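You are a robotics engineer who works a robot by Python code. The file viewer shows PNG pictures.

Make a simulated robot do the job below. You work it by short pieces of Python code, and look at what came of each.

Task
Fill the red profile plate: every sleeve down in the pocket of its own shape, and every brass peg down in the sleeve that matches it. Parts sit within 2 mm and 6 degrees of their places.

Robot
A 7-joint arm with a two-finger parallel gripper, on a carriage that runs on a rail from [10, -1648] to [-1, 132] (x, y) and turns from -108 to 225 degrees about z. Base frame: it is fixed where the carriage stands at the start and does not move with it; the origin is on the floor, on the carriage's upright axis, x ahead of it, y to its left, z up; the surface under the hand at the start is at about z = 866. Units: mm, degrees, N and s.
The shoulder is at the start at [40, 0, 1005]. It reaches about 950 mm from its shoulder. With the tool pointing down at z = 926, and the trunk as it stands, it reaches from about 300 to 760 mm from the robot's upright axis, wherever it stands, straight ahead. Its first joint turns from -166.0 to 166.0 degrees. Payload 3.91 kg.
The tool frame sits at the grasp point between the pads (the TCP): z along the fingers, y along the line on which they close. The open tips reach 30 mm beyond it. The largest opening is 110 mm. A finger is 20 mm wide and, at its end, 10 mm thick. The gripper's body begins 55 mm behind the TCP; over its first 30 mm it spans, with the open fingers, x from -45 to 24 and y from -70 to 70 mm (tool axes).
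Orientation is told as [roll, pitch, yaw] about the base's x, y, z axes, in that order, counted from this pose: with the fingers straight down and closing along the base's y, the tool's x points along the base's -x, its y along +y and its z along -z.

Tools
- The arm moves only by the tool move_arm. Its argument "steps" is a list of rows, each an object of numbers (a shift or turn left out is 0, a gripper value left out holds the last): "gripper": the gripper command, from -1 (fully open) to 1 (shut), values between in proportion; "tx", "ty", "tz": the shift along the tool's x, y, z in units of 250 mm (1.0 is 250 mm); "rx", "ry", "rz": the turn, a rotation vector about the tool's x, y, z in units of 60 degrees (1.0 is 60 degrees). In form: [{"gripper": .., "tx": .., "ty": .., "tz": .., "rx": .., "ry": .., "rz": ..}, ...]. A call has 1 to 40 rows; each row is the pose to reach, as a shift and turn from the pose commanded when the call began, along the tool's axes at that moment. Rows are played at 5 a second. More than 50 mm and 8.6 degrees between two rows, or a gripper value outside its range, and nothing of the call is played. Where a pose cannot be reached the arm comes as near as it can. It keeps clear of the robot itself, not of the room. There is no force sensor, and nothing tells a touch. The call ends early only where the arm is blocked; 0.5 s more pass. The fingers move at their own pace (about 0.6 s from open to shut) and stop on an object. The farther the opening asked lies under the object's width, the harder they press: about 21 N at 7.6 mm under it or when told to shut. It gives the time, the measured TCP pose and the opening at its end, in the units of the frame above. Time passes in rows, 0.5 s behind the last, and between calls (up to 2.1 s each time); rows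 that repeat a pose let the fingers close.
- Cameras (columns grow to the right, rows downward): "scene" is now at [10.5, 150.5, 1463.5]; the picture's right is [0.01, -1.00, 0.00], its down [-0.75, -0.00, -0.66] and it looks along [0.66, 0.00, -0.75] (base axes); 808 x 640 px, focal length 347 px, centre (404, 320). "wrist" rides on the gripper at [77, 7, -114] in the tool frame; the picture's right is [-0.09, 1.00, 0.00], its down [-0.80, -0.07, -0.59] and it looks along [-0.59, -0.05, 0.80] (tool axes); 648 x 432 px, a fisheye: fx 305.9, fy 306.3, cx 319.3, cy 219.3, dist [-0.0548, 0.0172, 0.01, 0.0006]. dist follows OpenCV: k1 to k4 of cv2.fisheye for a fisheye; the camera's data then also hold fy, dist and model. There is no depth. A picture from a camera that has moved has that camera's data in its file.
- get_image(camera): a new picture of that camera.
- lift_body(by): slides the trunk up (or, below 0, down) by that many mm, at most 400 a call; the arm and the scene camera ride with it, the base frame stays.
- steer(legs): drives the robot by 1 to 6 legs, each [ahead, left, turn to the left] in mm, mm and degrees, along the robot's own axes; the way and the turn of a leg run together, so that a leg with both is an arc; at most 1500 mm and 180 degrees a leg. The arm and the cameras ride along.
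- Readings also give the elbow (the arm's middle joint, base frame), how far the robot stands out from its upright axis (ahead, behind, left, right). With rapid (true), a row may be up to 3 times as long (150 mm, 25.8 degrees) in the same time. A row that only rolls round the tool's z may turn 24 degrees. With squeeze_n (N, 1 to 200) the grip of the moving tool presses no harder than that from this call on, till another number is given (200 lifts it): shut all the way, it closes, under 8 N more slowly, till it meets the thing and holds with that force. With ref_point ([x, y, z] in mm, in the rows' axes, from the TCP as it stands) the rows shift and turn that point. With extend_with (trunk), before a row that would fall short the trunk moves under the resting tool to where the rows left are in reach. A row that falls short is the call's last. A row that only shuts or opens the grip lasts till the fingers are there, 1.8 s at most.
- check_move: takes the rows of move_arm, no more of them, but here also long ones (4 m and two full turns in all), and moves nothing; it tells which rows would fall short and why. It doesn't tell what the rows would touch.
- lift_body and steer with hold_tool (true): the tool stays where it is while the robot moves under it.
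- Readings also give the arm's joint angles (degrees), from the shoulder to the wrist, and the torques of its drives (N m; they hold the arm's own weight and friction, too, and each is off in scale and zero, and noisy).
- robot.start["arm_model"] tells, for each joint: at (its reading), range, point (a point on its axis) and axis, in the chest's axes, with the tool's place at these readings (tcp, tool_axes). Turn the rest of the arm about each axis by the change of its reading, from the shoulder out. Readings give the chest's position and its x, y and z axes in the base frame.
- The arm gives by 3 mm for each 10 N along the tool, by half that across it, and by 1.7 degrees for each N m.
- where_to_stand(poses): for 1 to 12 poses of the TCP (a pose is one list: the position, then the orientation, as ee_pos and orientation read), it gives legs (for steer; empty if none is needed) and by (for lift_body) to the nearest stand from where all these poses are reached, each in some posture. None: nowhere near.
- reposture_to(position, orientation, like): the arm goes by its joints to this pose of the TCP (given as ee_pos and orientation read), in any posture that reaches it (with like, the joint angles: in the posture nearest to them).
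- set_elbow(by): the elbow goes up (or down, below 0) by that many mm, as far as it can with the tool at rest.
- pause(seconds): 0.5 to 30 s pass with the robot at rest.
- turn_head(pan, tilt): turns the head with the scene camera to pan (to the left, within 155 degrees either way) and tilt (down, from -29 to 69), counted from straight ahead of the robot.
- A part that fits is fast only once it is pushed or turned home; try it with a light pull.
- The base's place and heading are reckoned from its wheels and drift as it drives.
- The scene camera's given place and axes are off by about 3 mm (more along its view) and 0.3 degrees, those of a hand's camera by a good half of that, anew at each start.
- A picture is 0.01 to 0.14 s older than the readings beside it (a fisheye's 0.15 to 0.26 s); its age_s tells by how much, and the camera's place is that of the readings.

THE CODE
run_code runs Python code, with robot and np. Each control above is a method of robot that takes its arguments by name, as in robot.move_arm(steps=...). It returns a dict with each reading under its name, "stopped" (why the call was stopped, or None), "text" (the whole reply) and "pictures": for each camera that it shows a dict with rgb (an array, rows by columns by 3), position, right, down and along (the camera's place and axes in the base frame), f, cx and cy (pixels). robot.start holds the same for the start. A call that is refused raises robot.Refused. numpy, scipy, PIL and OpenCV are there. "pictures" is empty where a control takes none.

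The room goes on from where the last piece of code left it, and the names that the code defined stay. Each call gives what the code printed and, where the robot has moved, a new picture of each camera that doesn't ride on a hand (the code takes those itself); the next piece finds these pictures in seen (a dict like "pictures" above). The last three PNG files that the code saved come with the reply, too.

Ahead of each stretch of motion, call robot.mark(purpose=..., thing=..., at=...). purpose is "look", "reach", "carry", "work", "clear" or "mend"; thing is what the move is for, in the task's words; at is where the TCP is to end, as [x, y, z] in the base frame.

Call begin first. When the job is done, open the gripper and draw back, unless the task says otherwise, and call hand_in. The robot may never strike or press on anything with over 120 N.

Request:
begin()

```text
The code runs in /workdir/runs/start0.
time: 0.0
ee_pos: [439.4, -225.0, 1204.6]
orientation: [0.0, 0.0, 0.1]
gripper_width: 109.9
joint angles: [32.5, 9.2, 3.6, 81.3, -0.6, 89.5, -28.9]
joint torques: [0.65, -13.01, -0.85, -8.51, 0.11, -0.15, -0.27]
elbow: [124.2, -52.7, 1374.9]
trunk travel left (down, up): [-450.0, 140.0]
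robot x, y, heading: [0.9, -1.0, -0.1]
stands out: [492.0, 209.0, 343.0, 1859.0]
chest position: [0.4, -0.1, 1005.3]
chest axes: [[1.0, 0.0, 0.0], [0.0, 1.0, 0.0], [0.0, 0.0, 1.0]]
head pan, tilt: [0.4, 48.9]
at 0 s; pictures: scene
```

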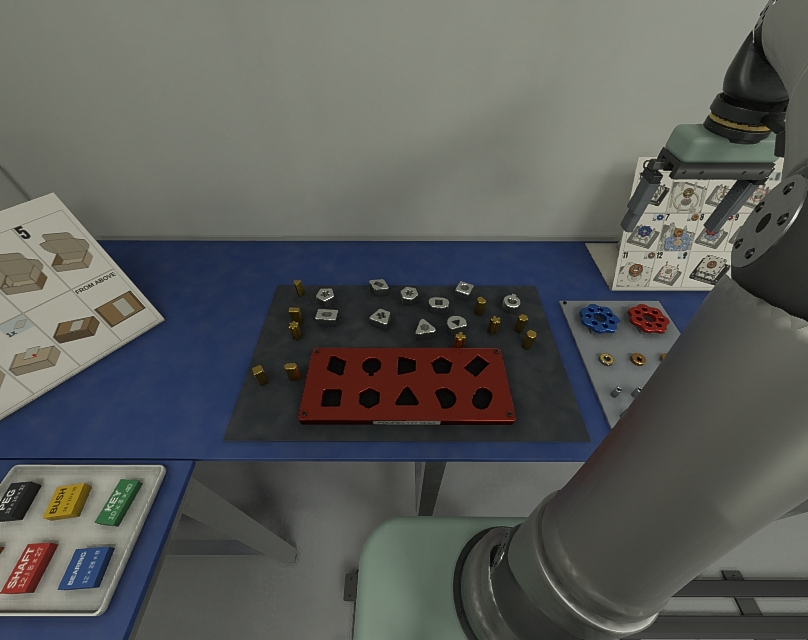

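```python
import numpy as np, cv2, json
from PIL import Image
print({k:v for k,v in robot.start.items() if k not in ('pictures','text')})
print(robot.start['text'])
r=robot.get_image(camera='scene'); 
print(r.keys())
p=r['pictures']['scene']
print({k:v for k,v in p.items() if k!='rgb'})
S0=p
im=Image.fromarray(p['rgb']).crop((220,260,600,450)).resize((1520,760),Image.LANCZOS); im.save('s0.png')
r=robot.get_image(camera='wrist'); w=r['pictures']['wrist']
print({k:v for k,v in w.items() if k!='rgb'})
W0=w
Image.fromarray(w['rgb']).resize((1296,864),Image.LANCZOS).save('w0.png')
print(dir(robot))
```

```text
{'stopped': None, 'time': 0.0, 'ee_pos': [439.4, -225.0, 1204.6], 'orientation': [0.0, 0.0, 0.1], 'gripper_width': 109.9, 'joint angles': [32.5, 9.2, 3.6, 81.3, -0.6, 89.5, -28.9], 'joint torques': [0.65, -13.01, -0.85, -8.51, 0.11, -0.15, -0.27], 'elbow': [124.2, -52.7, 1374.9], 'trunk travel left (down, up)': [-450.0, 140.0], 'robot x, y, heading': [0.9, -1.0, -0.1], 'stands out': [492.0, 209.0, 343.0, 1859.0], 'chest position': [0.4, -0.1, 1005.3], 'chest axes': [[1.0, 0.0, 0.0], [0.0, 1.0, 0.0], [0.0, 0.0, 1.0]], 'head pan, tilt': [0.4, 48.9], 'arm_model': {'at': [32.51, 9.2, 3.62, 81.3, -0.58, 89.51, -28.93], 'range': [[-164.0, 164.0], [-84.0, 118.0], [-147.0, 147.0], [2.0, 147.0], [-164.0, 164.0], [-115.0, 115.0], [-172.0, 172.0]], 'point': [[40.0, 0.0, -160.0], [40.0, 0.0, 0.0], [55.4, -9.8, 112.5], [123.9, -50.7, 369.1], [224.8, -106.9, 405.9], [439.1, -225.3, 403.8], [439.1, -225.3, 333.8]], 'axis': [[0.0, 0.0, -1.0], [0.5374, 0.8433, 0.0], [0.1348, -0.0859, 0.9871], [0.4838, 0.8751, 0.0101], [0.8752, -0.4838, -0.0085], [0.4838, 0.8752, 0.0], [0.0001, 0.0, -1.0]], 'slides': [False, False, False, False, False, False, False], 'tcp': [439.1, -225.3, 198.8], 'tool_axes':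 [[-1.0, 0.0, -0.0001], [0.0, 1.0, 0.0], [0.0001, 0.0, -1.0]]}}
time: 0.0
ee_pos: [439.4, -225.0, 1204.6]
orientation: [0.0, 0.0, 0.1]
gripper_width: 109.9
joint angles: [32.5, 9.2, 3.6, 81.3, -0.6, 89.5, -28.9]
joint torques: [0.65, -13.01, -0.85, -8.51, 0.11, -0.15, -0.27]
elbow: [124.2, -52.7, 1374.9]
trunk travel left (down, up): [-450.0, 140.0]
robot x, y, heading: [0.9, -1.0, -0.1]
stands out: [492.0, 209.0, 343.0, 1859.0]
chest position: [0.4, -0.1, 1005.3]
chest axes: [[1.0, 0.0, 0.0], [0.0, 1.0, 0.0], [0.0, 0.0, 1.0]]
head pan, tilt: [0.4, 48.9]
dict_keys(['stopped', 'text', 'taken', 'pictures'])
{'position': array([  10.5,  150.5, 1463.5]), 'right': array([ 0.0066, -1.    ,  0.    ]), 'down': array([-0.754 , -0.0049, -0.6569]), 'along': array([ 0.6569,  0.0043, -0.754 ]), 'f': 347.1, 'cx': 404.0, 'cy': 320.0, 'age_s': 0.041}
{'position': array([ 360.6, -217.7, 1318.7]), 'right': array([ 0.0879,  0.9961, -0.    ]), 'down': array([ 0.801 , -0.0707,  0.5945]), 'along': array([ 0.5922, -0.0523, -0.8041]), 'f': 305.9, 'cx': 319.3, 'cy': 219.3, 'fy': 306.3, 'dist': array([-0.0548,  0.0172,  0.01  ,  0.0006]), 'model': 'fisheye', 'age_s': 0.22}
['Refused', '__class__', '__delattr__', '__dict__', '__dir__', '__doc__', '__eq__', '__firstlineno__', '__format__', '__ge__', '__getattr__', '__getattribute__', '__getstate__', '__gt__', '__hash__', '__init__', '__init_subclass__', '__le__', '__lt__', '__module__', '__ne__', '__new__', '__reduce__', '__reduce_ex__', '__repr__', '__setattr__', '__sizeof__', '__static_attributes__', '__str__', '__subclasshook__', '__weakref__', '_answer', '_n', 'start']
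at 0 s; pictures: s0.png, w0.png
```

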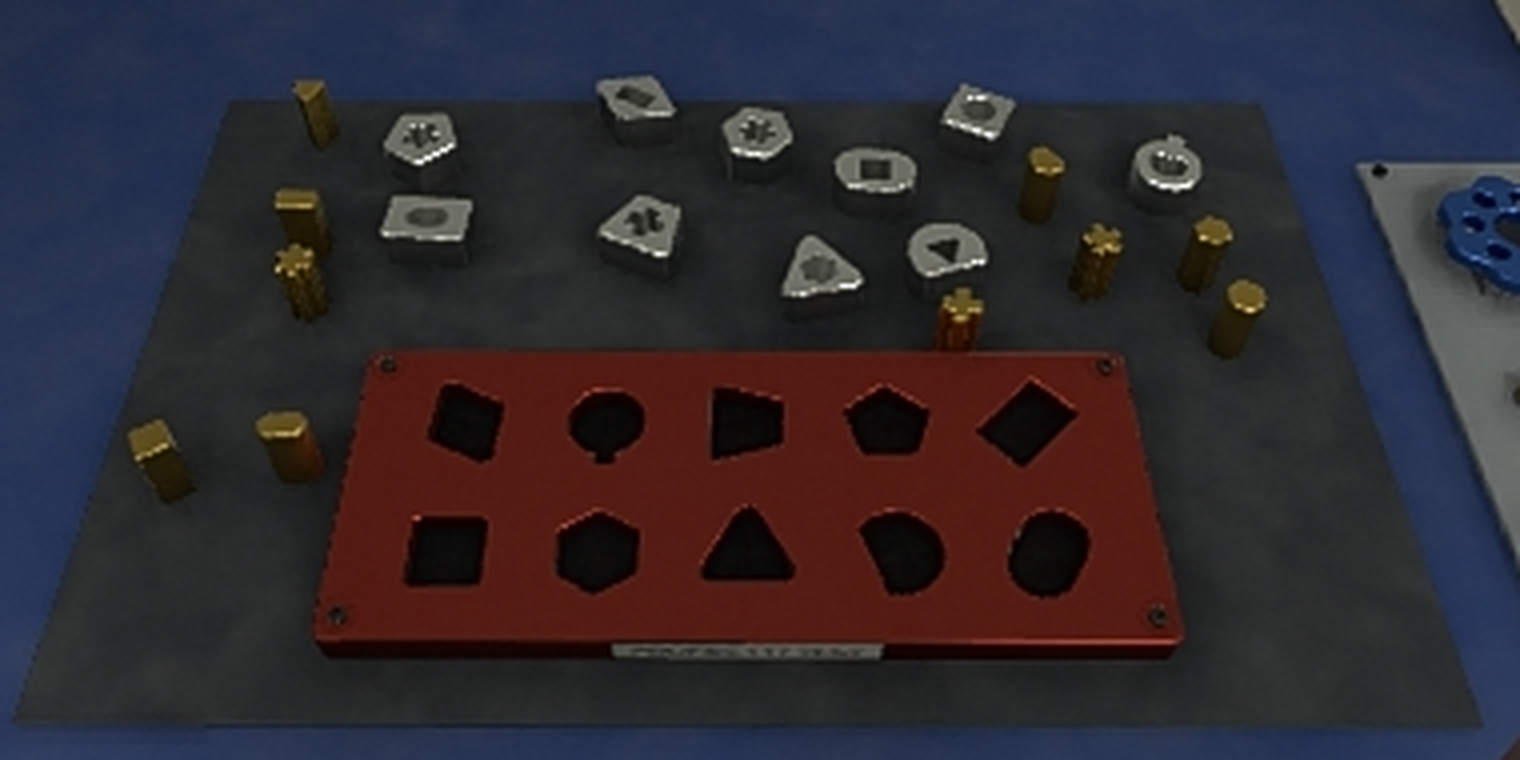

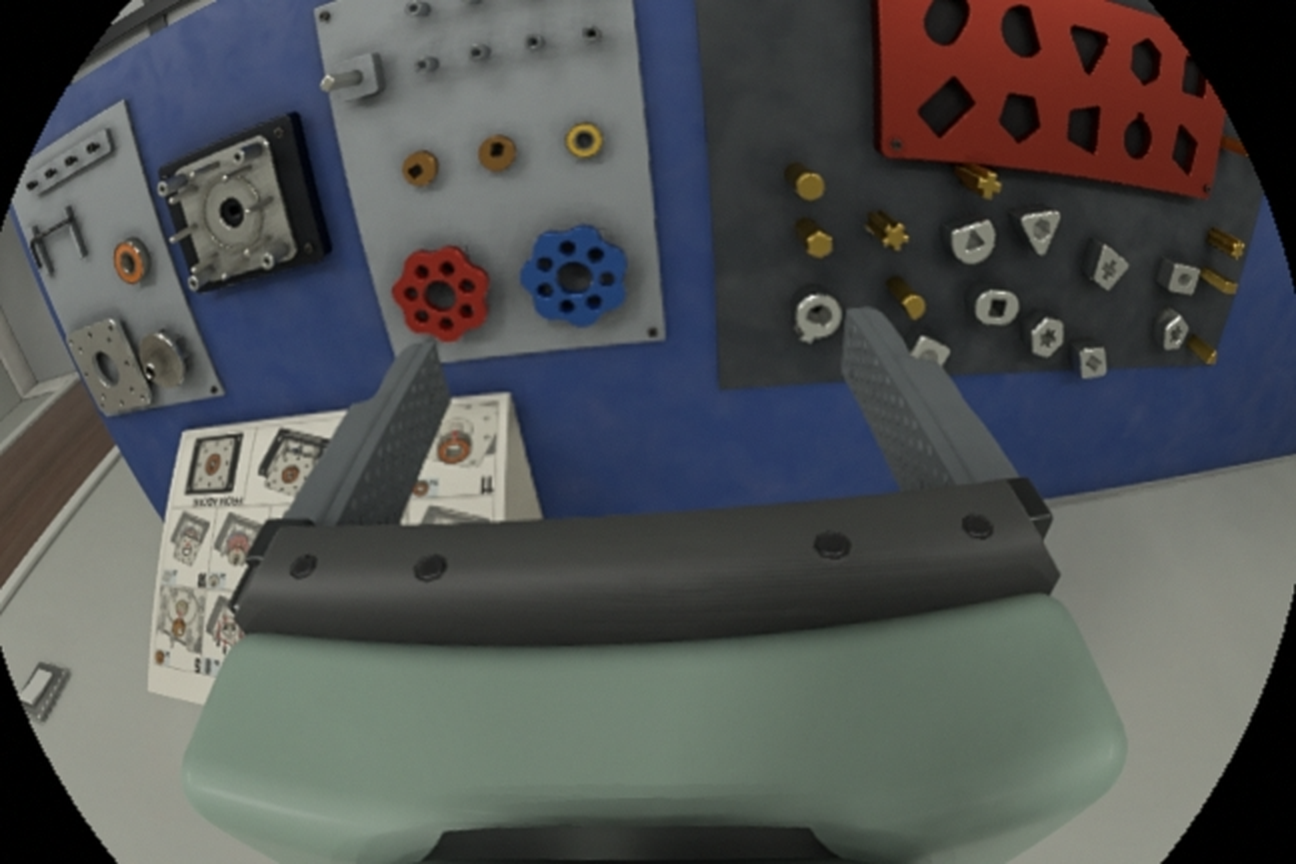

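```python
import numpy as np, cv2, pickle
from scipy.spatial.transform import Rotation as Rot
from scipy.optimize import least_squares
def camR(p): return np.stack([p['right'],p['down'],p['along']],1).astype(float)  # cam->base
def ray(p,uv):
    uv=np.atleast_2d(np.array(uv,float))
    if p.get('model')=='fisheye':
        x=(uv[:,0]-p['cx'])/p['f']; y=(uv[:,1]-p['cy'])/p['fy']
        td=np.hypot(x,y); t=td.copy(); k=p['dist']
        for _ in range(12):
            t2=t*t; f=t*(1+k[0]*t2+k[1]*t2**2+k[2]*t2**3+k[3]*t2**4)-td
            t-=f/(1+3*k[0]*t2+5*k[1]*t2**2+7*k[2]*t2**3+9*k[3]*t2**4)
        s=np.sin(t)/np.maximum(td,1e-9)
        d=np.stack([x*s,y*s,np.cos(t)],1)
    else:
        d=np.stack([(uv[:,0]-p['cx'])/p['f'],(uv[:,1]-p['cy'])/p['f'],np.ones(len(uv))],1)
    d=d@camR(p).T
    return d/np.linalg.norm(d,axis=1,keepdims=True)
def proj(p,X):
    X=np.asarray(X,float); sh=X.shape[:-1]; X=X.reshape(-1,3)
    c=(X-p['position'])@camR(p)
    if p.get('model')=='fisheye':
        r=np.hypot(c[:,0],c[:,1]); t=np.arctan2(r,c[:,2]); k=p['dist']; t2=t*t
        td=t*(1+k[0]*t2+k[1]*t2**2+k[2]*t2**3+k[3]*t2**4); s=td/np.maximum(r,1e-9)
        o=np.stack([p['cx']+p['f']*c[:,0]*s,p['cy']+p['fy']*c[:,1]*s],1)
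    else:
        o=np.stack([p['cx']+p['f']*c[:,0]/c[:,2],p['cy']+p['f']*c[:,1]/c[:,2]],1)
    return o.reshape(*sh,2)
def onz(p,uv,z):
    d=ray(p,uv); t=(z-p['position'][2])/d[:,2]
    return p['position']+d*t[:,None]
def tri(obs):
    A=np.zeros((3,3));b=np.zeros(3)
    for p,uv in obs:
        d=ray(p,uv)[0];M=np.eye(3)-np.outer(d,d);A+=M;b+=M@p['position']
    X=np.linalg.solve(A,b)
    return X,[np.round(proj(p,X)-uv,1) for p,uv in obs]
sc=lambda u,v:((u+.5)/4-.5+220,(v+.5)/4-.5+260)
wc=lambda u,v:((u+.5)/2-.5,(v+.5)/2-.5)
for n,a,b in [('screw FR',(1105,366),(896,145)),('screw FL',(389,365),(1207,189)),('mat FR',(1260,104),(719,389)),('round peg',(1246,296),(810,186)),('hex peg',(1212,230),(819,244)),('key sl',(1167,165),(819,314)),('oval sl',(875,169),(996,307)),('tri sl',(819,268),(1041,229)),('star',(1102,239),(896,236)),('D peg',(1045,159),(914,307))]:
    print(n,tri([(S0,sc(*a)),(W0,wc(*b))]))
def ortho(p,z,xr,yr,res=0.25,interp=cv2.INTER_CUBIC):
    # picture: up=+x, right=-y
    xs=np.arange(xr[1],xr[0],-res); ys=np.arange(yr[1],yr[0],-res)
    Y,X=np.meshgrid(ys,xs); P=np.stack([X,Y,np.full_like(X,z)],-1)
    uv=proj(p,P).astype(np.float32)
    return cv2.remap(p['rgb'],uv[...,0],uv[...,1],interp)
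Image.fromarray(ortho(S0,886,(330,720),(-130,420),0.4)).save('o0.png')
```

```text
screw FR (array([427.80201089, -34.22759032, 888.6754453 ]), [array([0.2, 0.2]), array([0.3, 0.3])])
screw FL (array([424.06440846, 329.65980906, 891.55743176]), [array([0.1, 0.2]), array([0.1, 0.2])])
mat FR (array([ 647.02353591, -172.2534577 ,  865.3050448 ]), [array([0.2, 0.2]), array([0.2, 0.3])])
round peg (array([ 457.35342431, -107.32164909,  909.11276809]), [array([0.3, 0.3]), array([0.4, 0.5])])
hex peg (array([501.67416742, -99.79445519, 909.29773   ]), [array([0.4, 0.5]), array([0.5, 0.7])])
key sl (array([566.69316331, -92.59200922, 891.90009842]), [array([0.3, 0.5]), array([0.5, 0.7])])
oval sl (array([562.48178005,  74.95741119, 891.6529242 ]), [array([0.3, 0.5]), array([0.4, 0.7])])
tri sl (array([487.1927718 , 109.45543113, 893.40225012]), [array([0.3, 0.5]), array([0.4, 0.6])])
star (array([494.50021845, -39.6155181 , 910.21811516]), [array([0.3, 0.4]), array([0.4, 0.5])])
D peg (array([553.72440108, -17.78046236, 909.79216039]), [array([0.2, 0.4]), array([0.3, 0.6])])
at 0 s; pictures: o0.png
```

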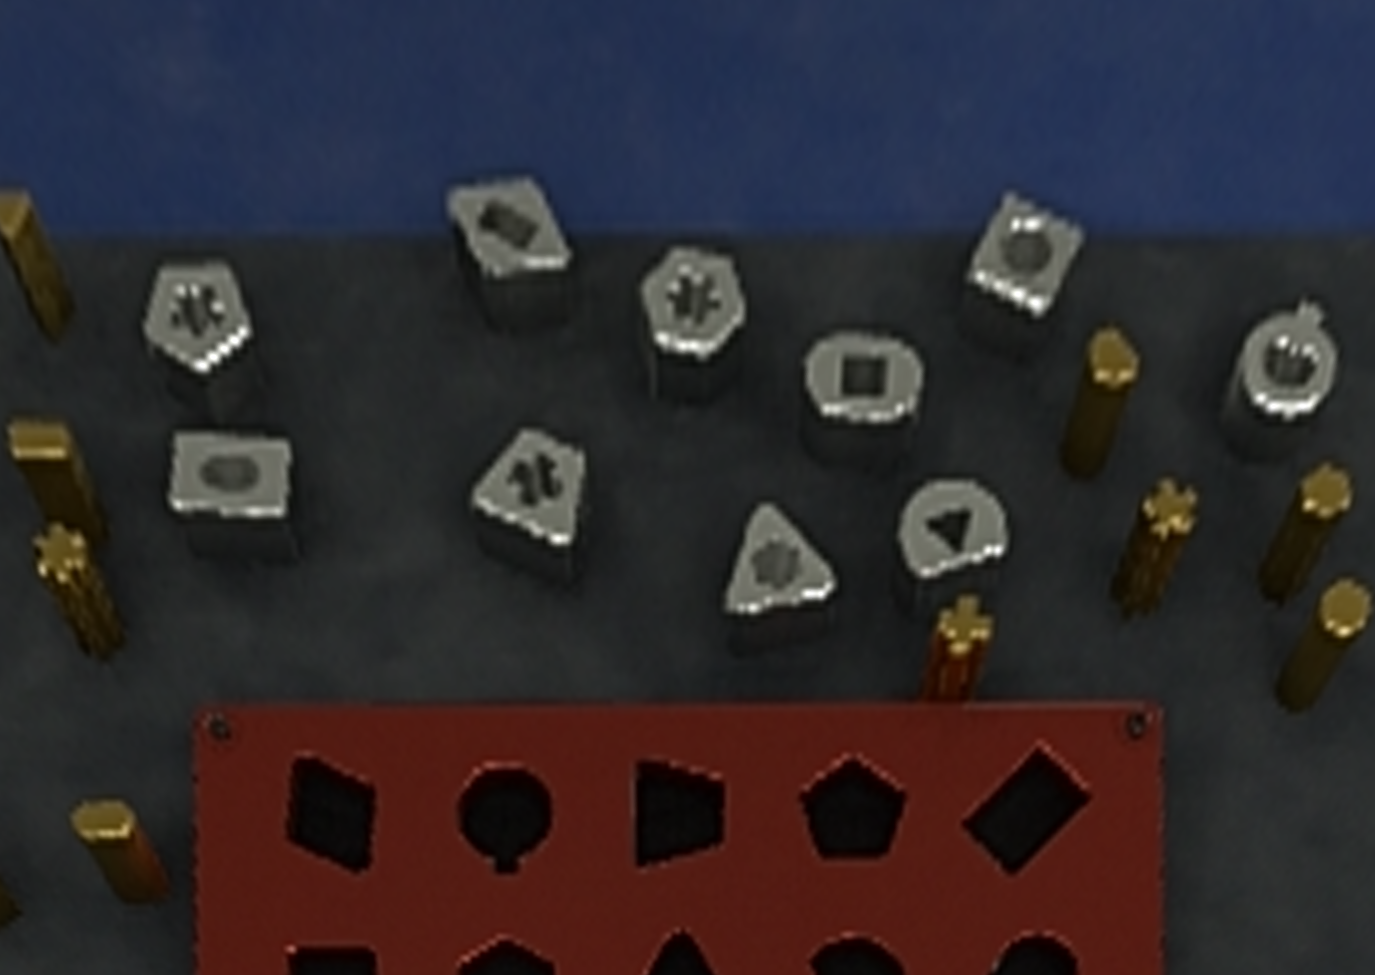

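```python
SL={'pent':(421,134),'rect':(427,216),'rhomb':(636,96),'hex':(757,131),'trap':(644,220),'oval':(875,169),'tri':(819,268),'D':(946,247),'square':(978,108),'key':(1167,165)}
PG={'tri':(311,88),'rect':(297,198),'star6':(294,259),'square':(150,437),'oval':(282,424),'D':(1045,159),'cross':(962,301),'star5':(1102,239),'hex':(1212,230),'round':(1246,296)}
PK={'rhomb':(466,421),'key':(607,422),'trap':(746,422),'pent':(887,422),'rect':(1027,422),'square':(447,550),'hex':(598,550),'tri':(748,552),'D':(902,551),'oval':(1049,552)}
sl0={k:onz(S0,sc(*v),892)[0] for k,v in SL.items()}
pg0={k:onz(S0,sc(*v),910)[0] for k,v in PG.items()}
pk0={k:onz(S0,sc(*v),888)[0] for k,v in PK.items()}
for d in (sl0,pg0,pk0):
    for k,v in d.items(): print(k,v.round(1),np.hypot(*v[:2]).round(0))
    print()
poses=[[*pg0['tri'][:2],z,0,0,y] for z in (920,990) for y in (-60,60)]+[[*pk0['oval'][:2],z,0,0,y] for z in (915,990) for y in (-60,60)]+[[*pk0['D'][:2],915,0,0,0],[*sl0['pent'][:2],990,0,0,0]]
print(robot.where_to_stand(poses=[[float(a) for a in q] for q in poses]))
Image.fromarray(ortho(S0,888,(270,470),(-80,380),0.33)).save('o0.png')
Image.fromarray(ortho(W0,892,(290,680),(-150,420),0.4)).save('o1.png')
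```

```text
pent [590.6 339.6 892. ] 681.0
rect [526.  326.1 892. ] 619.0
rhomb [623.9 215.5 892. ] 660.0
hex [594.4 142.9 892. ] 611.0
trap [523.8 205.6 892. ] 563.0
oval [563.9  75.5 892. ] 569.0
tri [489.8 109.9 892. ] 502.0
D [505.2  40.3 892. ] 507.0
square [614.8  11.1 892. ] 615.0
key [568.2 -92.2 892. ] 576.0

tri [610.2 404.  910. ] 732.0
rect [522.5 393.3 910. ] 654.0
star6 [479.1 385.5 910. ] 615.0
square [368.8 429.5 910. ] 566.0
oval [376.5 369.  910. ] 527.0
D [554.9 -17.4 910. ] 555.0
cross [453.3  39.  910. ] 455.0
star5 [495.8 -39.4 910. ] 497.0
hex [502.5 -99.  910. ] 512.0
round [ 457.5 -106.6  910. ] 470.0

rhomb [393.4 287.2 888. ] 487.0
key [393.2 217.5 888. ] 449.0
trap [393.7 148.8 888. ] 421.0
pent [394.2  79.2 888. ] 402.0
rect [394.6  10.1 888. ] 395.0
square [322.6 286.4 888. ] 431.0
hex [323.  216.8 888. ] 389.0
tri [322.4 147.7 888. ] 355.0
D [323.4  76.8 888. ] 332.0
oval [323.4   9.2 888. ] 323.0

{'stopped': None, 'text': 'legs: [[-0.8, 136.3, 0.0]]\nby: 100.0', 'legs': [[-0.8, 136.3, 0.0]], 'by': 100.0, 'pictures': {}}
at 0 s; pictures: scene, o0.png, o1.png
```

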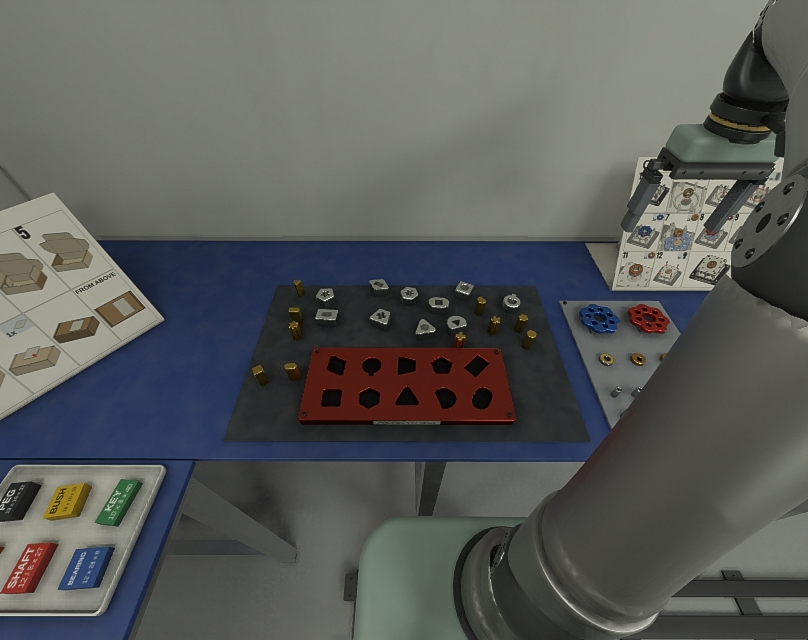

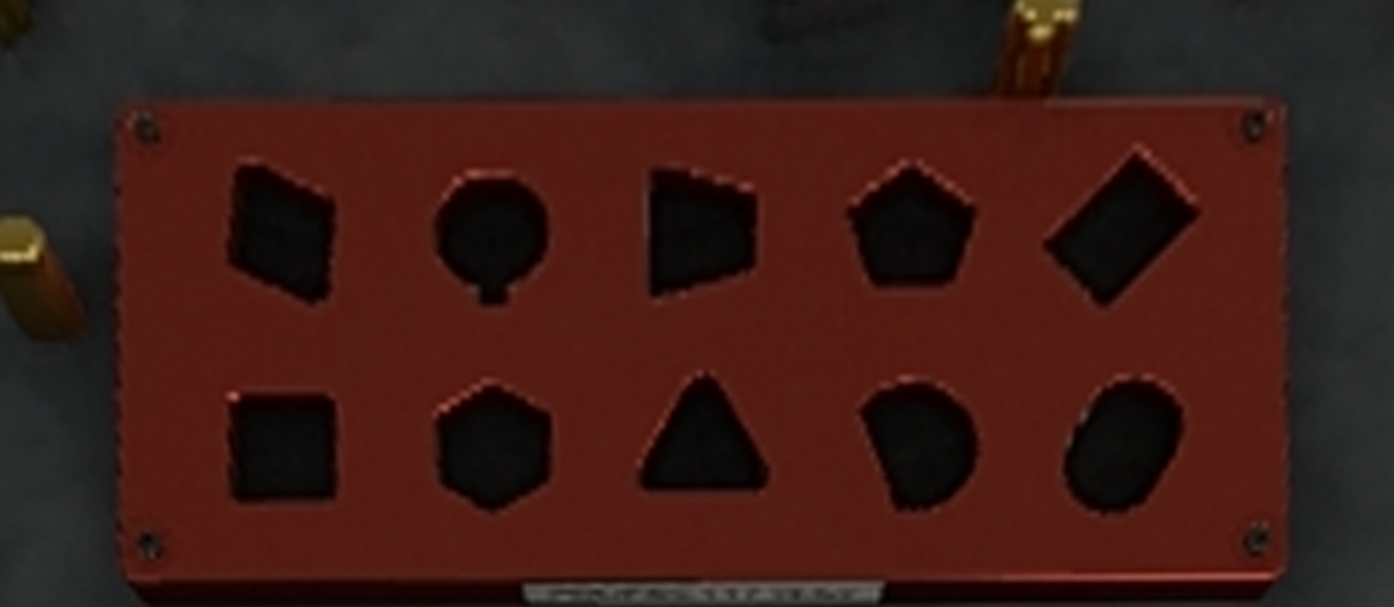

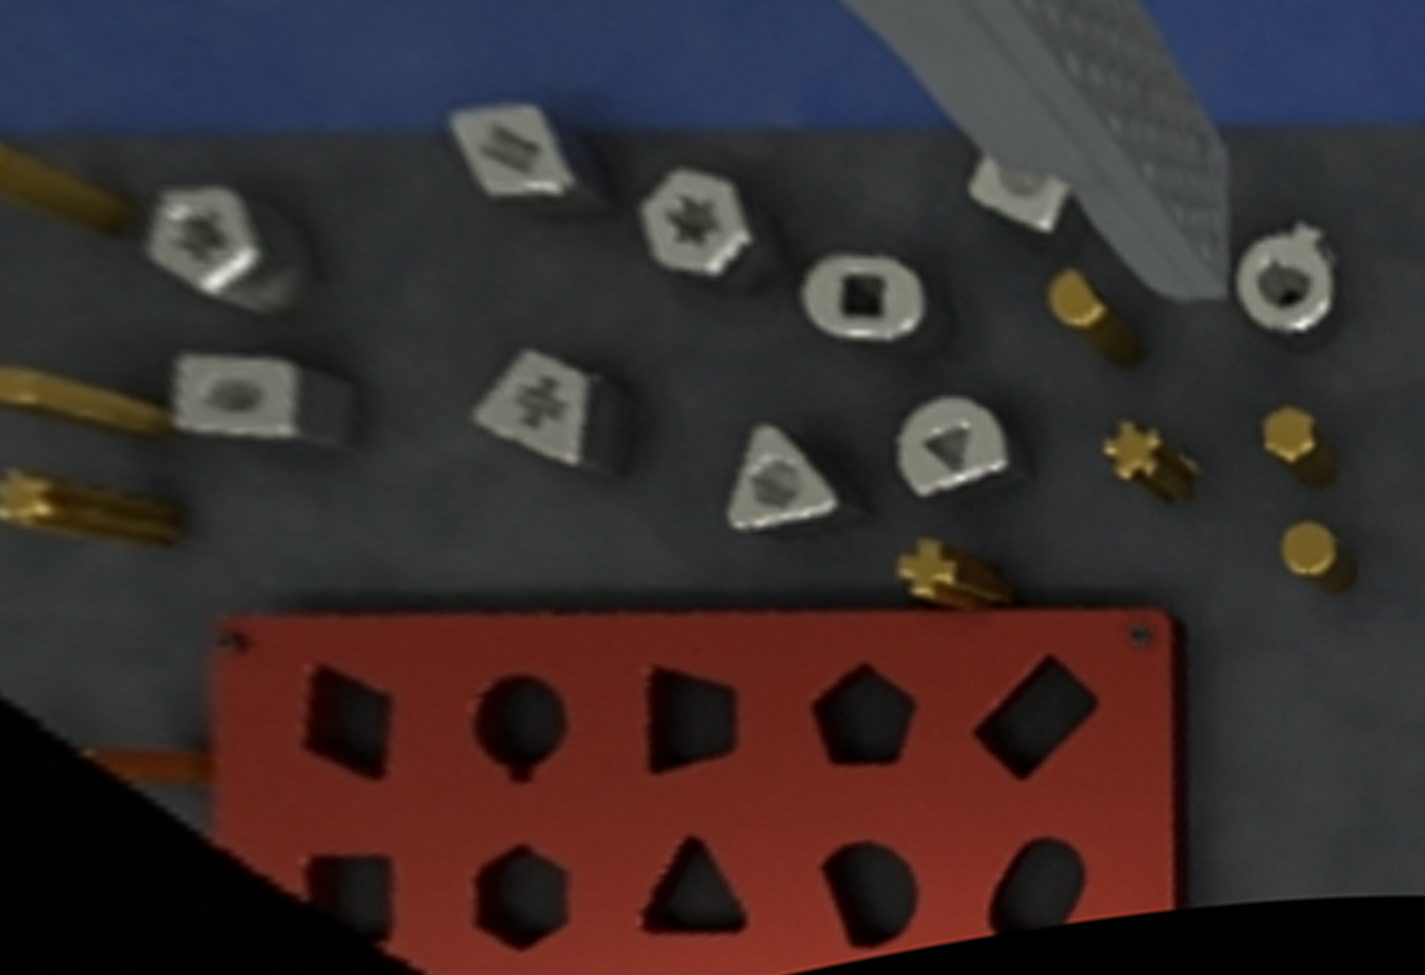

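```python
AM=robot.start['arm_model']
q0=np.array(AM['at']);PT=np.array(AM['point']);AX=np.array(AM['axis']);AX/=np.linalg.norm(AX,axis=1,keepdims=True);RNG=np.array(AM['range'])
R0=np.diag([-1.,1,-1])
def fk(q,full=False):
    R=np.eye(3);t=np.zeros(3);pts=[]
    for i in range(7):
        pts.append(R@PT[i]+t)
        Ri=Rot.from_rotvec(AX[i]*np.radians(q[i]-q0[i])).as_matrix()
        t=t+R@(PT[i]-Ri@PT[i]);R=R@Ri
    o=(R@np.array(AM['tcp'])+t,R@np.array(AM['tool_axes']).T)
    return (*o,pts) if full else o
def RT(ori): return Rot.from_euler('xyz',ori,degrees=True).as_matrix()@R0
def ik(P,yaw,chest,qi=None):
    Rt=RT([0,0,yaw]);P=np.array(P)-chest
    a=-np.degrees(np.arctan2(P[1],P[0]-40))
    qi=np.array([a,10,0,100,0,70,-yaw-a]) if qi is None else qi
    def f(q):
        p,R=fk(q);return np.r_[p-P,200*Rot.from_matrix(R@Rt.T).as_rotvec(),0.01*q[2]]
    s=least_squares(f,qi);return s.x,np.linalg.norm(s.fun[:6])
for cy_,cz in [(0,1005),(132,1005),(132,1105),(132,945),(70,1005)]:
    print('stand',cy_,cz)
    for n,P in [('tri peg',[610,404,925]),('tri peg hi',[610,404,1000]),('tri pocket',[322,148,908]),('D pocket',[323,77,908]),('oval pocket',[323,9,908]),('oval hi',[323,9,1000]),('key',[568,-92,908])]:
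        q,e=ik(P,0,np.array([0,cy_,cz]));print('  ',n,q.round(0),round(e,1))
```

```text
stand 0 1005
   tri peg [-35.  57.   0.  47.  -0.  76.  35.] 0.0
   tri peg hi [-35.  56.   0.  36.  -0.  87.  35.] 0.0
   tri pocket [-28.   5.  -0. 138.  -0.  37.  28.] 0.0
   D pocket [-15.   2.  -0. 142.  -0.  36.  15.] 0.0
   oval pocket [ -2.   1.   0. 144.  -0.  35.   2.] 0.0
   oval hi [ -2. -10.  -0. 136.  -0.  54.   2.] 0.0
   key [ 10.  32.   0.  97.  -0.  51. -10.] 0.0
stand 132 1005
   tri peg [-26.  44.  -0.  72.  -0.  64.  26.] 0.0
   tri peg hi [-26.  40.   0.  66.  -0.  74.  26.] 0.0
   tri pocket [ -3.   1.   0. 144.  -0.  35.   3.] 0.0
   D pocket [ 11.   2.   0. 143.  -0.  36. -11.] 0.0
   oval pocket [ 23.   4.  -0. 140.  -0.  36. -23.] 0.0
   oval hi [ 23.  -6.   0. 132.  -0.  54. -23.] 0.0
   key [ 23.  37.  -0.  88.  -0.  55. -23.] 0.0
stand 132 1105
   tri peg [-26.  51.   0.  75.  -0.  53.  26.] 0.0
   tri peg hi [-26.  45.  -0.  73.  -0.  61.  26.] 0.0
   tri pocket [ -3.  19.  -0. 147.  -0.  14.   3.] 0.0
   D pocket [ 11.  19.  -0. 146.  -0.  15. -11.] 0.0
   oval pocket [ 23.  21.  -0. 143.  -0.  17. -23.] 0.0
   oval hi [ 23.   5.   0. 140.  -0.  35. -23.] 0.0
   key [ 23.  45.   0.  91.  -0.  44. -23.] 0.0
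stand 132 945
   tri peg [-26.  41.   0.  67.  -0.  72.  26.] 0.0
   tri peg hi [-26.  39.  -0.  58.  -0.  82.  26.] 0.0
   tri pocket [ -3.  -7.   0. 139.  -0.  48.   3.] 0.0
   D pocket [ 11.  -6.  -0. 138.  -0.  48. -11.] 0.0
   oval pocket [ 23.  -3.   0. 135.  -0.  48. -23.] 0.0
   oval hi [ 23. -11.  -0. 126.  -0.  65. -23.] 0.0
   key [ 23.  33.  -0.  85.  -0.  63. -23.] 0.0
stand 70 1005
   tri peg [-30.  49.   0.  62.  -0.  69.  30.] 0.0
   tri peg hi [-30.  46.  -0.  55.  -0.  78.  30.] 0.0
   tri pocket [-15.   2.   0. 142.  -0.  36.  15.] 0.0
   D pocket [ -1.   1.   0. 144.  -0.  35.   1.] 0.0
   oval pocket [ 12.   2.   0. 143.  -0.  36. -12.] 0.0
   oval hi [ 12.  -9.  -0. 135.  -0.  54. -12.] 0.0
   key [ 17.  34.  -0.  93.  -0.  53. -17.] 0.0
at 0 s; pictures: none, as the robot has not moved
```

```python
import time
from scipy.interpolate import CubicSpline
CMD={'p':np.array([439.4,-225.0,1204.6]),'R':RT([0,0,0.1]),'yaw':0.1,'w':110.}
LAST=dict(robot.start); LOG=[]; PICS=[]
def gval(w): return float(np.clip(1-2*w/110.,-1,1))
def mkrows(poses):
    rows=[]
    for P,R,w in poses:
        t=CMD['R'].T@(np.array(P)-CMD['p'])/250
        rv=np.degrees(Rot.from_matrix(CMD['R'].T@R).as_rotvec())/60
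        rows.append(dict(gripper=gval(w),tx=float(t[0]),ty=float(t[1]),tz=float(t[2]),rx=float(rv[0]),ry=float(rv[1]),rz=float(rv[2])))
    return rows
TILT=np.zeros(2)
def play(seq,verbose=True,**kw):
    # seq: rows of (x,y,z,yaw,opening)
    global LAST
    seq=np.array(seq,float)
    poses=[(s[:3],RT([TILT[0],TILT[1],s[3]]),s[4]) for s in seq]
    r=robot.move_arm(steps=mkrows(poses),**kw)
    CMD.update(p=seq[-1,:3].copy(),R=poses[-1][1],yaw=seq[-1,3],w=seq[-1,4]); LAST=r
    LOG.append((seq[-1].copy(),{k:v for k,v in r.items() if k!='pictures'}))
    if verbose: print('t',r['time'],'rows',len(seq),'stop',r['stopped'],'cmd',seq[-1].round(2),'meas',r['ee_pos'],r['orientation'],'w',r['gripper_width'],'chest z',r['chest position'][2])
    if r['stopped']: print(r['text'])
    return r
def cur(): return np.r_[CMD['p'],CMD['yaw'],CMD['w']]
def timed(path,vmax=42.,wmax=8.0,acc=14.,vend=None):
    # path: dense Nx5 -> rows, with a smooth start and stop
    d=np.diff(path,axis=0); ds=np.maximum(np.linalg.norm(d[:,:3],axis=1),np.abs(d[:,3])*vmax/wmax)+1e-9
    s=np.r_[0,np.cumsum(ds)]; L=s[-1]
    v=np.minimum(vmax,np.minimum(np.sqrt(2*acc*s+4),np.sqrt(2*acc*0.6*(L-s)+2)))
    t=np.r_[0,np.cumsum(ds/((v[1:]+v[:-1])/2))]
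    n=max(1,int(np.ceil(t[-1]))); tt=np.linspace(0,t[-1],n+1)[1:]
    return np.stack([np.interp(tt,t,path[:,i]) for i in range(5)],1)
def ss(u): u=np.clip(u,0,1); return u*u*(3-2*u)
def bez(pts,n=400):
    from scipy.special import comb
    pts=np.array(pts,float);m=len(pts)-1;u=np.linspace(0,1,n)[:,None]
    return sum(comb(m,i)*u**i*(1-u)**(m-i)*pts[i] for i in range(m+1))
def line(to,**kw): return timed(bez([cur(),to]),**kw)
def snap(tag=''):
    p=robot.get_image(camera='wrist')['pictures']['wrist']; p=dict(p)
    p.update(tag=tag,cmd=cur(),ee=np.array(LAST['ee_pos']),ori=np.array(LAST['orientation']),w=LAST['gripper_width'],q=np.array(LAST['joint angles']),idx=len(PICS))
    PICS.append(p); return p
def show(p,name='w.png',box=None,k=2):
    im=Image.fromarray(p['rgb'])
    if box: im=im.crop(box)
    im.resize((im.width*k,im.height*k),Image.LANCZOS).save(name)
W0=snap('start')
robot.mark(purpose='reach',thing='triangle sleeve',at=[490,110,915])
rows=line([392,75,1025,0.1,100])
r=play(rows)
print(r['text'])
p=snap('over plate');show(p)
print({k:v for k,v in p.items() if k!='rgb'})
```

```text
t 3.0 rows 13 stop None cmd [3.920e+02 7.500e+01 1.025e+03 1.000e-01 1.000e+02] meas [392.3, 76.7, 1021.9] [-0.4, 0.1, -0.1] w 100.2 chest z 1005.3
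time: 3.0
ee_pos: [392.3, 76.7, 1021.9]
orientation: [-0.4, 0.1, -0.1]
gripper_width: 100.2
joint angles: [10.3, -0.4, 22.7, 122.1, -0.1, 58.4, 12.7]
joint torques: [0.56, -8.89, -1.22, -7.99, 0.25, -0.19, -0.31]
elbow: [73.0, 9.9, 1384.0]
joints allow a turn about the tool's z of: [160.0, -180.0]
trunk travel left (down, up): [-450.0, 140.0]
robot x, y, heading: [0.9, -1.0, -0.1]
stands out: [444.0, 209.0, 343.0, 1859.0]
chest position: [0.5, -0.1, 1005.3]
chest axes: [[1.0, 0.0, -0.0001], [0.0, 1.0, 0.0], [0.0001, 0.0, 1.0]]
head pan, tilt: [0.4, 48.9]
{'position': array([ 315.3,   84.6, 1136.7]), 'right': array([ 0.0918,  0.9957, -0.0067]), 'down': array([ 0.8035, -0.0701,  0.5911]), 'along': array([ 0.5881, -0.0597, -0.8066]), 'f': 305.9, 'cx': 319.3, 'cy': 219.3, 'fy': 306.3, 'dist': array([-0.0548,  0.0172,  0.01  ,  0.0006]), 'model': 'fisheye', 'age_s': 0.22, 'tag': 'over plate', 'cmd': array([3.920e+02, 7.500e+01, 1.025e+03, 1.000e-01, 1.000e+02]), 'ee': array([ 392.3,   76.7, 1021.9]), 'ori': array([-0.4,  0.1, -0.1]), 'w': 100.2, 'q': array([ 1.030e+01, -4.000e-01,  2.270e+01,  1.221e+02, -1.000e-01,
        5.840e+01,  1.270e+01]), 'idx': 1}
at 3 s; pictures: scene, w.png
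```

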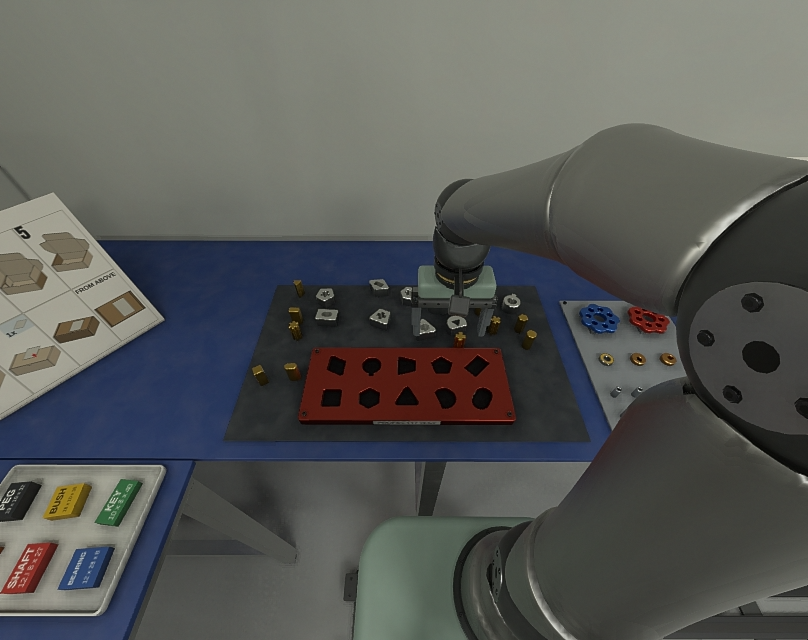

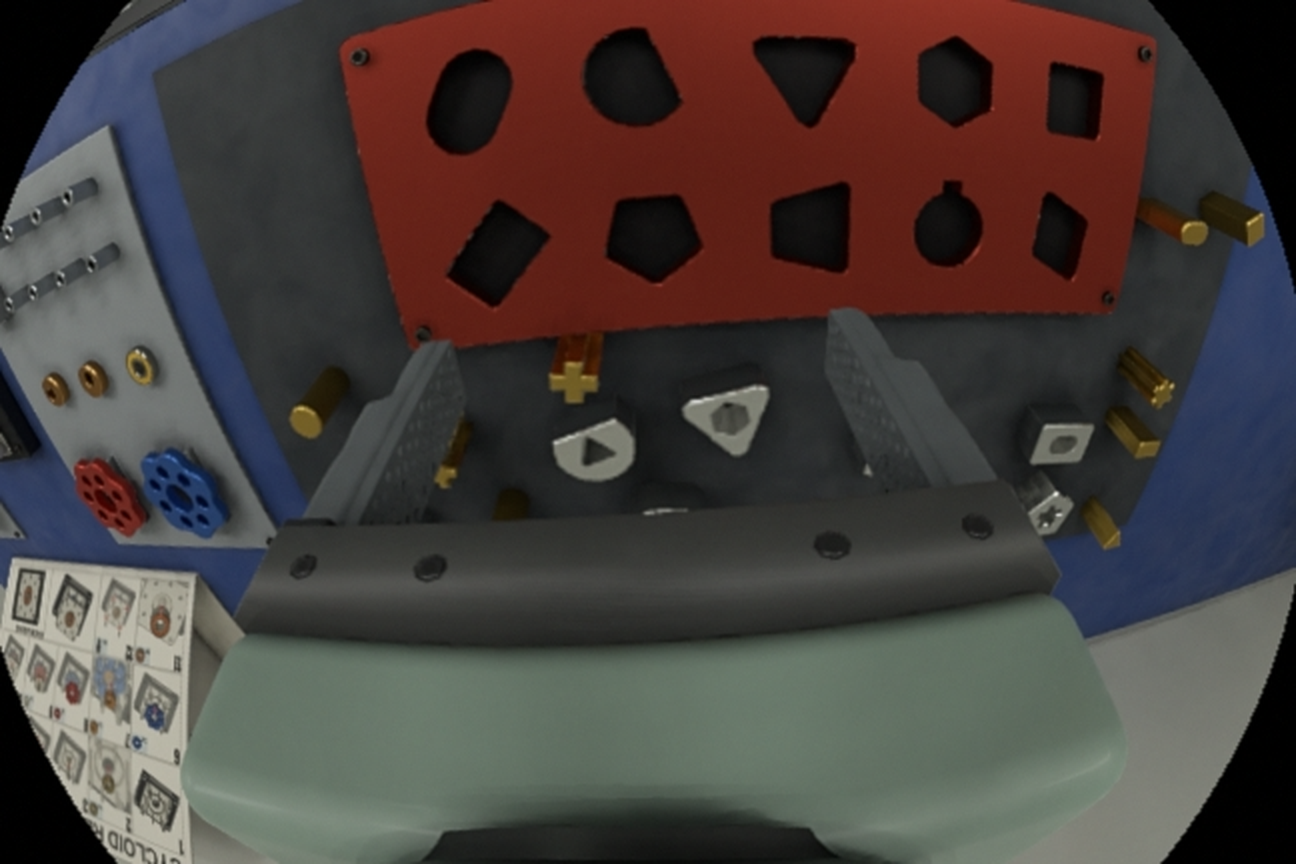

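```python
np.set_printoptions(suppress=True,linewidth=160,precision=3)
ps=[]
for i in range(3):
    r=robot.get_image(camera='wrist'); a=r['pictures']['wrist']; ps.append(a); print(r['text'],r['taken'] if not isinstance(r['taken'],dict) else list(r['taken']), a['position'],a['right'],a['along'],a['age_s'], np.abs(a['rgb'].astype(float)-PICS[1]['rgb']).mean())
p=ps[-1]
Image.fromarray(ortho(p,888,(280,560),(-130,440),0.36)).save('o0.png')
show(p,'w.png',(160,0,600,260),3)
for n,a,b in [('screw FR',(1105,366),(423,333)),('screw FL',(389,365),(1108,298)),('screw NR',(1158,615),(360,57)),('screw NL',(336,615),(1145,53)),('mat NR',(1481,726),(153,70)),('round peg',(1246,296),(306,421)),('tri sl',(819,268),(729,417)),('cross',(962,301),(574,381))]:
    print(n,tri([(S0,sc(*a)),(p,wc(*b))]))
```

```text
taken  [ 315.3   84.6 1136.7] [ 0.092  0.996 -0.007] [ 0.588 -0.06  -0.807] 0.22 2.73288894604481
taken  [ 315.3   84.6 1136.7] [ 0.092  0.996 -0.007] [ 0.588 -0.06  -0.807] 0.22 6.29192624980948
taken  [ 315.3   84.6 1136.7] [ 0.092  0.996 -0.007] [ 0.588 -0.06  -0.807] 0.22 3.736451665142509
screw FR (array([426.63 , -31.863, 888.918]), [array([-0.8,  0.6]), array([-1.7,  1.5])])
screw FL (array([423.737, 329.574, 890.641]), [array([0.2, 0.6]), array([0.4, 1.1])])
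screw NR (array([291.535, -32.91 , 888.424]), [array([-1. ,  0.4]), array([-2.,  1.])])
screw NL (array([288.634, 330.098, 889.531]), [array([0.3, 0.4]), array([0.5, 0.6])])
mat NR (array([ 251.124, -171.989,  864.734]), [array([-0.9,  0.7]), array([-1.3,  1.3])])
round peg (array([ 461.337, -108.801,  902.222]), [array([-0.4,  0.9]), array([-0.6,  1.8])])
tri sl (array([474.089, 110.334, 908.861]), [array([0.4, 0.6]), array([0.9, 1.3])])
cross (array([430.994,  46.15 , 937.751]), [array([-0.8,  0. ]), array([-2.1,  0.2])])
at 3 s; pictures: o0.png, w.png
```

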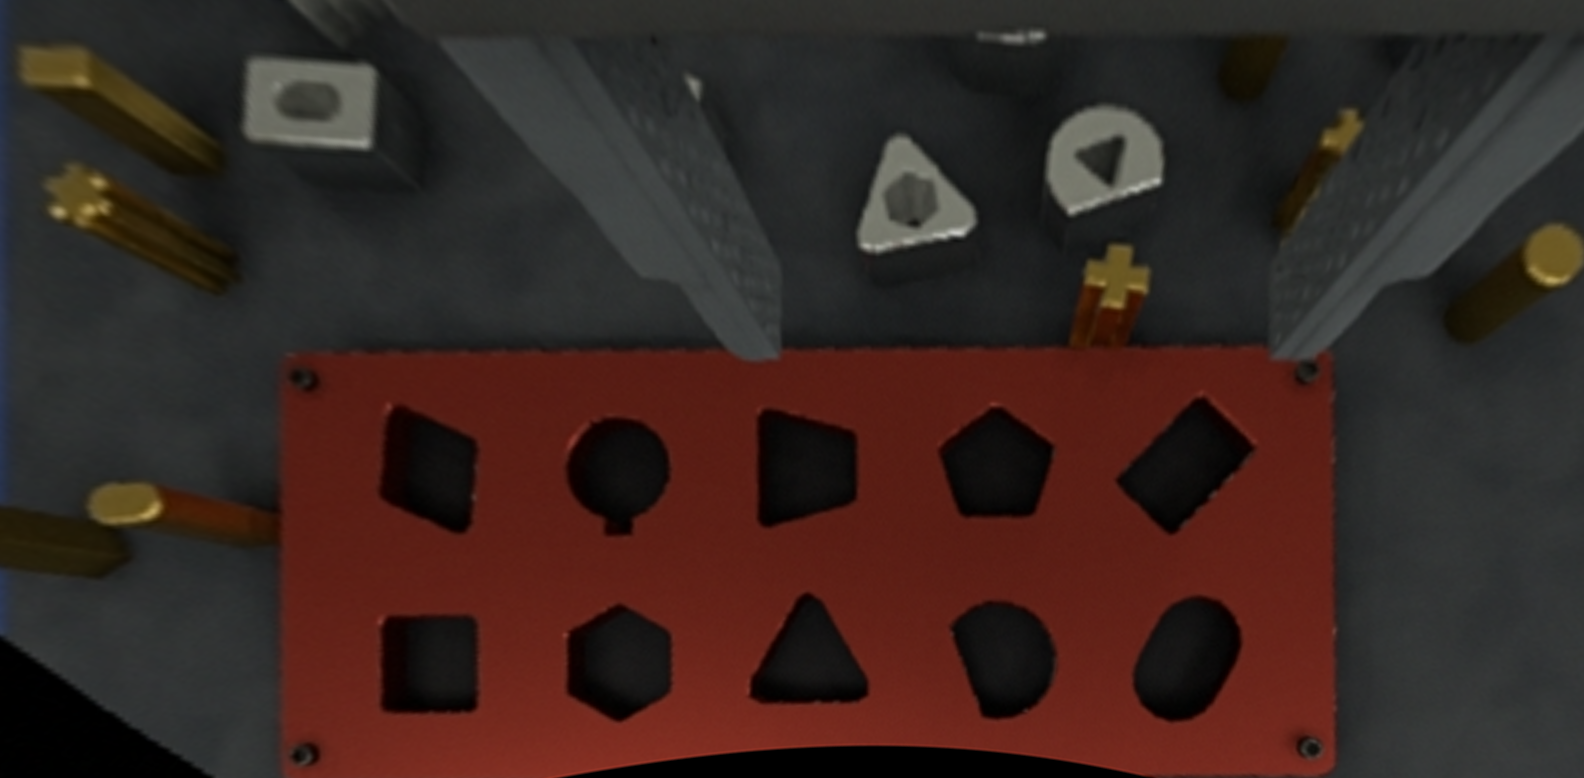

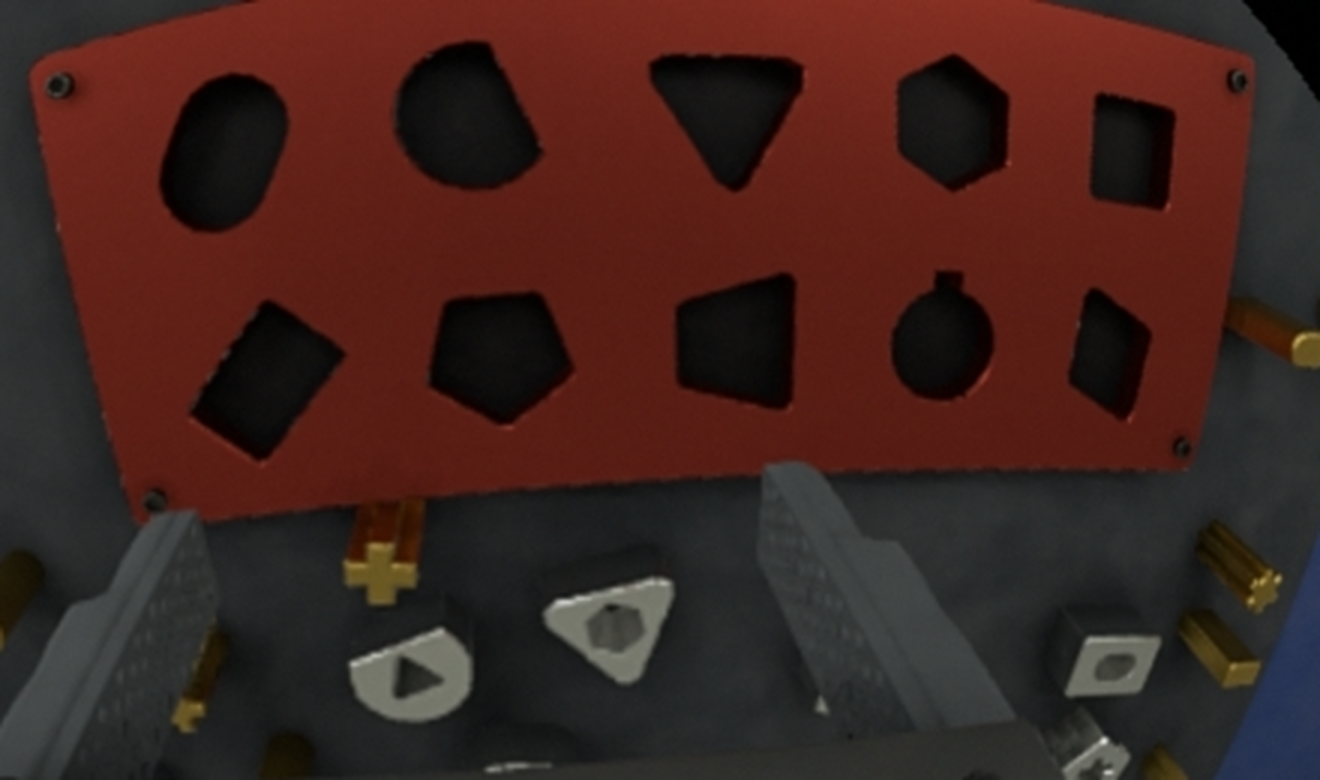

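```python
def snap(tag='',n=6):
    ims=[]
    for i in range(n):
        p=robot.get_image(camera='wrist')['pictures']['wrist']; ims.append(p['rgb'].astype(np.float32))
    p=dict(p); m=np.mean(ims,0); p['rgb']=np.clip(m+.5,0,255).astype(np.uint8); p['F']=m
    p.update(tag=tag,cmd=cur(),ee=np.array(LAST['ee_pos']),ori=np.array(LAST['orientation']),w=LAST['gripper_width'],q=np.array(LAST['joint angles']),idx=len(PICS),chest=np.array(LAST['chest position']))
    PICS.append(p); return p
PICS.pop(); P1=snap('over plate',8)
for p in PICS:
    a,R=fk(p['q']); print(a+[0.4,-0.1,1005.3],Rot.from_matrix(R@R0.T).as_euler('xyz',degrees=True),p['ee'],p['ori'])
    Rt=RT(p['ori']); print('  cam in tool',Rt.T@(p['position']-p['ee']),(Rt.T@camR(p)).T.ravel())
for n,a,b in [('round peg',(810,186),(306,421)),('tri sl',(1041,229),(729,417)),('cross',(989,184),(574,381)),('screw',(896,145),(423,333)),('key slot',(1140,114),(953,182)),('rect apex',(933,138),(496,307)),('tri apex',(1087,73),(809,127))]:
    print(n,tri([(W0,wc(*a)),(P1,wc(*b))]))
Image.fromarray(ortho(P1,892,(440,560),(0,160),0.125)).save('o0.png')
Image.fromarray(ortho(P1,881,(285,435),(-40,190),0.16)).save('o1.png')
```

```text
[ 439.464 -225.538 1204.099] [-0.025 -0.003 -0.04 ] [ 439.4 -225.  1204.6] [0.  0.  0.1]
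  cam in tool [  78.787    7.438 -114.1  ] [-0.09   0.996  0.    -0.801 -0.072 -0.595 -0.592 -0.053  0.804]
[ 392.944   77.149 1023.301] [-0.26   0.079 -0.247] [ 392.3   76.7 1021.9] [-0.4  0.1 -0.1]
  cam in tool [  77.214    6.965 -114.717] [-0.09   0.996 -0.    -0.803 -0.073 -0.592 -0.59  -0.053  0.806]
round peg (array([ 458.312, -106.188,  903.178]), [array([0.1, 0.2]), array([-0.1, -0.2])])
tri sl (array([487.255, 111.91 , 888.314]), [array([-0.1, -0.2]), array([0.2, 0.3])])
cross (array([449.68 ,  41.464, 904.689]), [array([0.1, 0.3]), array([-0.3, -0.5])])
screw (array([428.037, -32.365, 883.102]), [array([-0. , -0.1]), array([0.1, 0.1])])
key slot (array([369.121, 220.303, 883.068]), [array([0. , 0.1]), array([-0.1, -0.2])])
rect apex (array([422.291,   4.182, 874.116]), [array([0.2, 0.5]), array([-0.4, -0.8])])
tri apex (array([345.775, 149.942, 883.786]), [array([0.2, 0.7]), array([-0.5, -1.4])])
at 3 s; pictures: o0.png, o1.png
```

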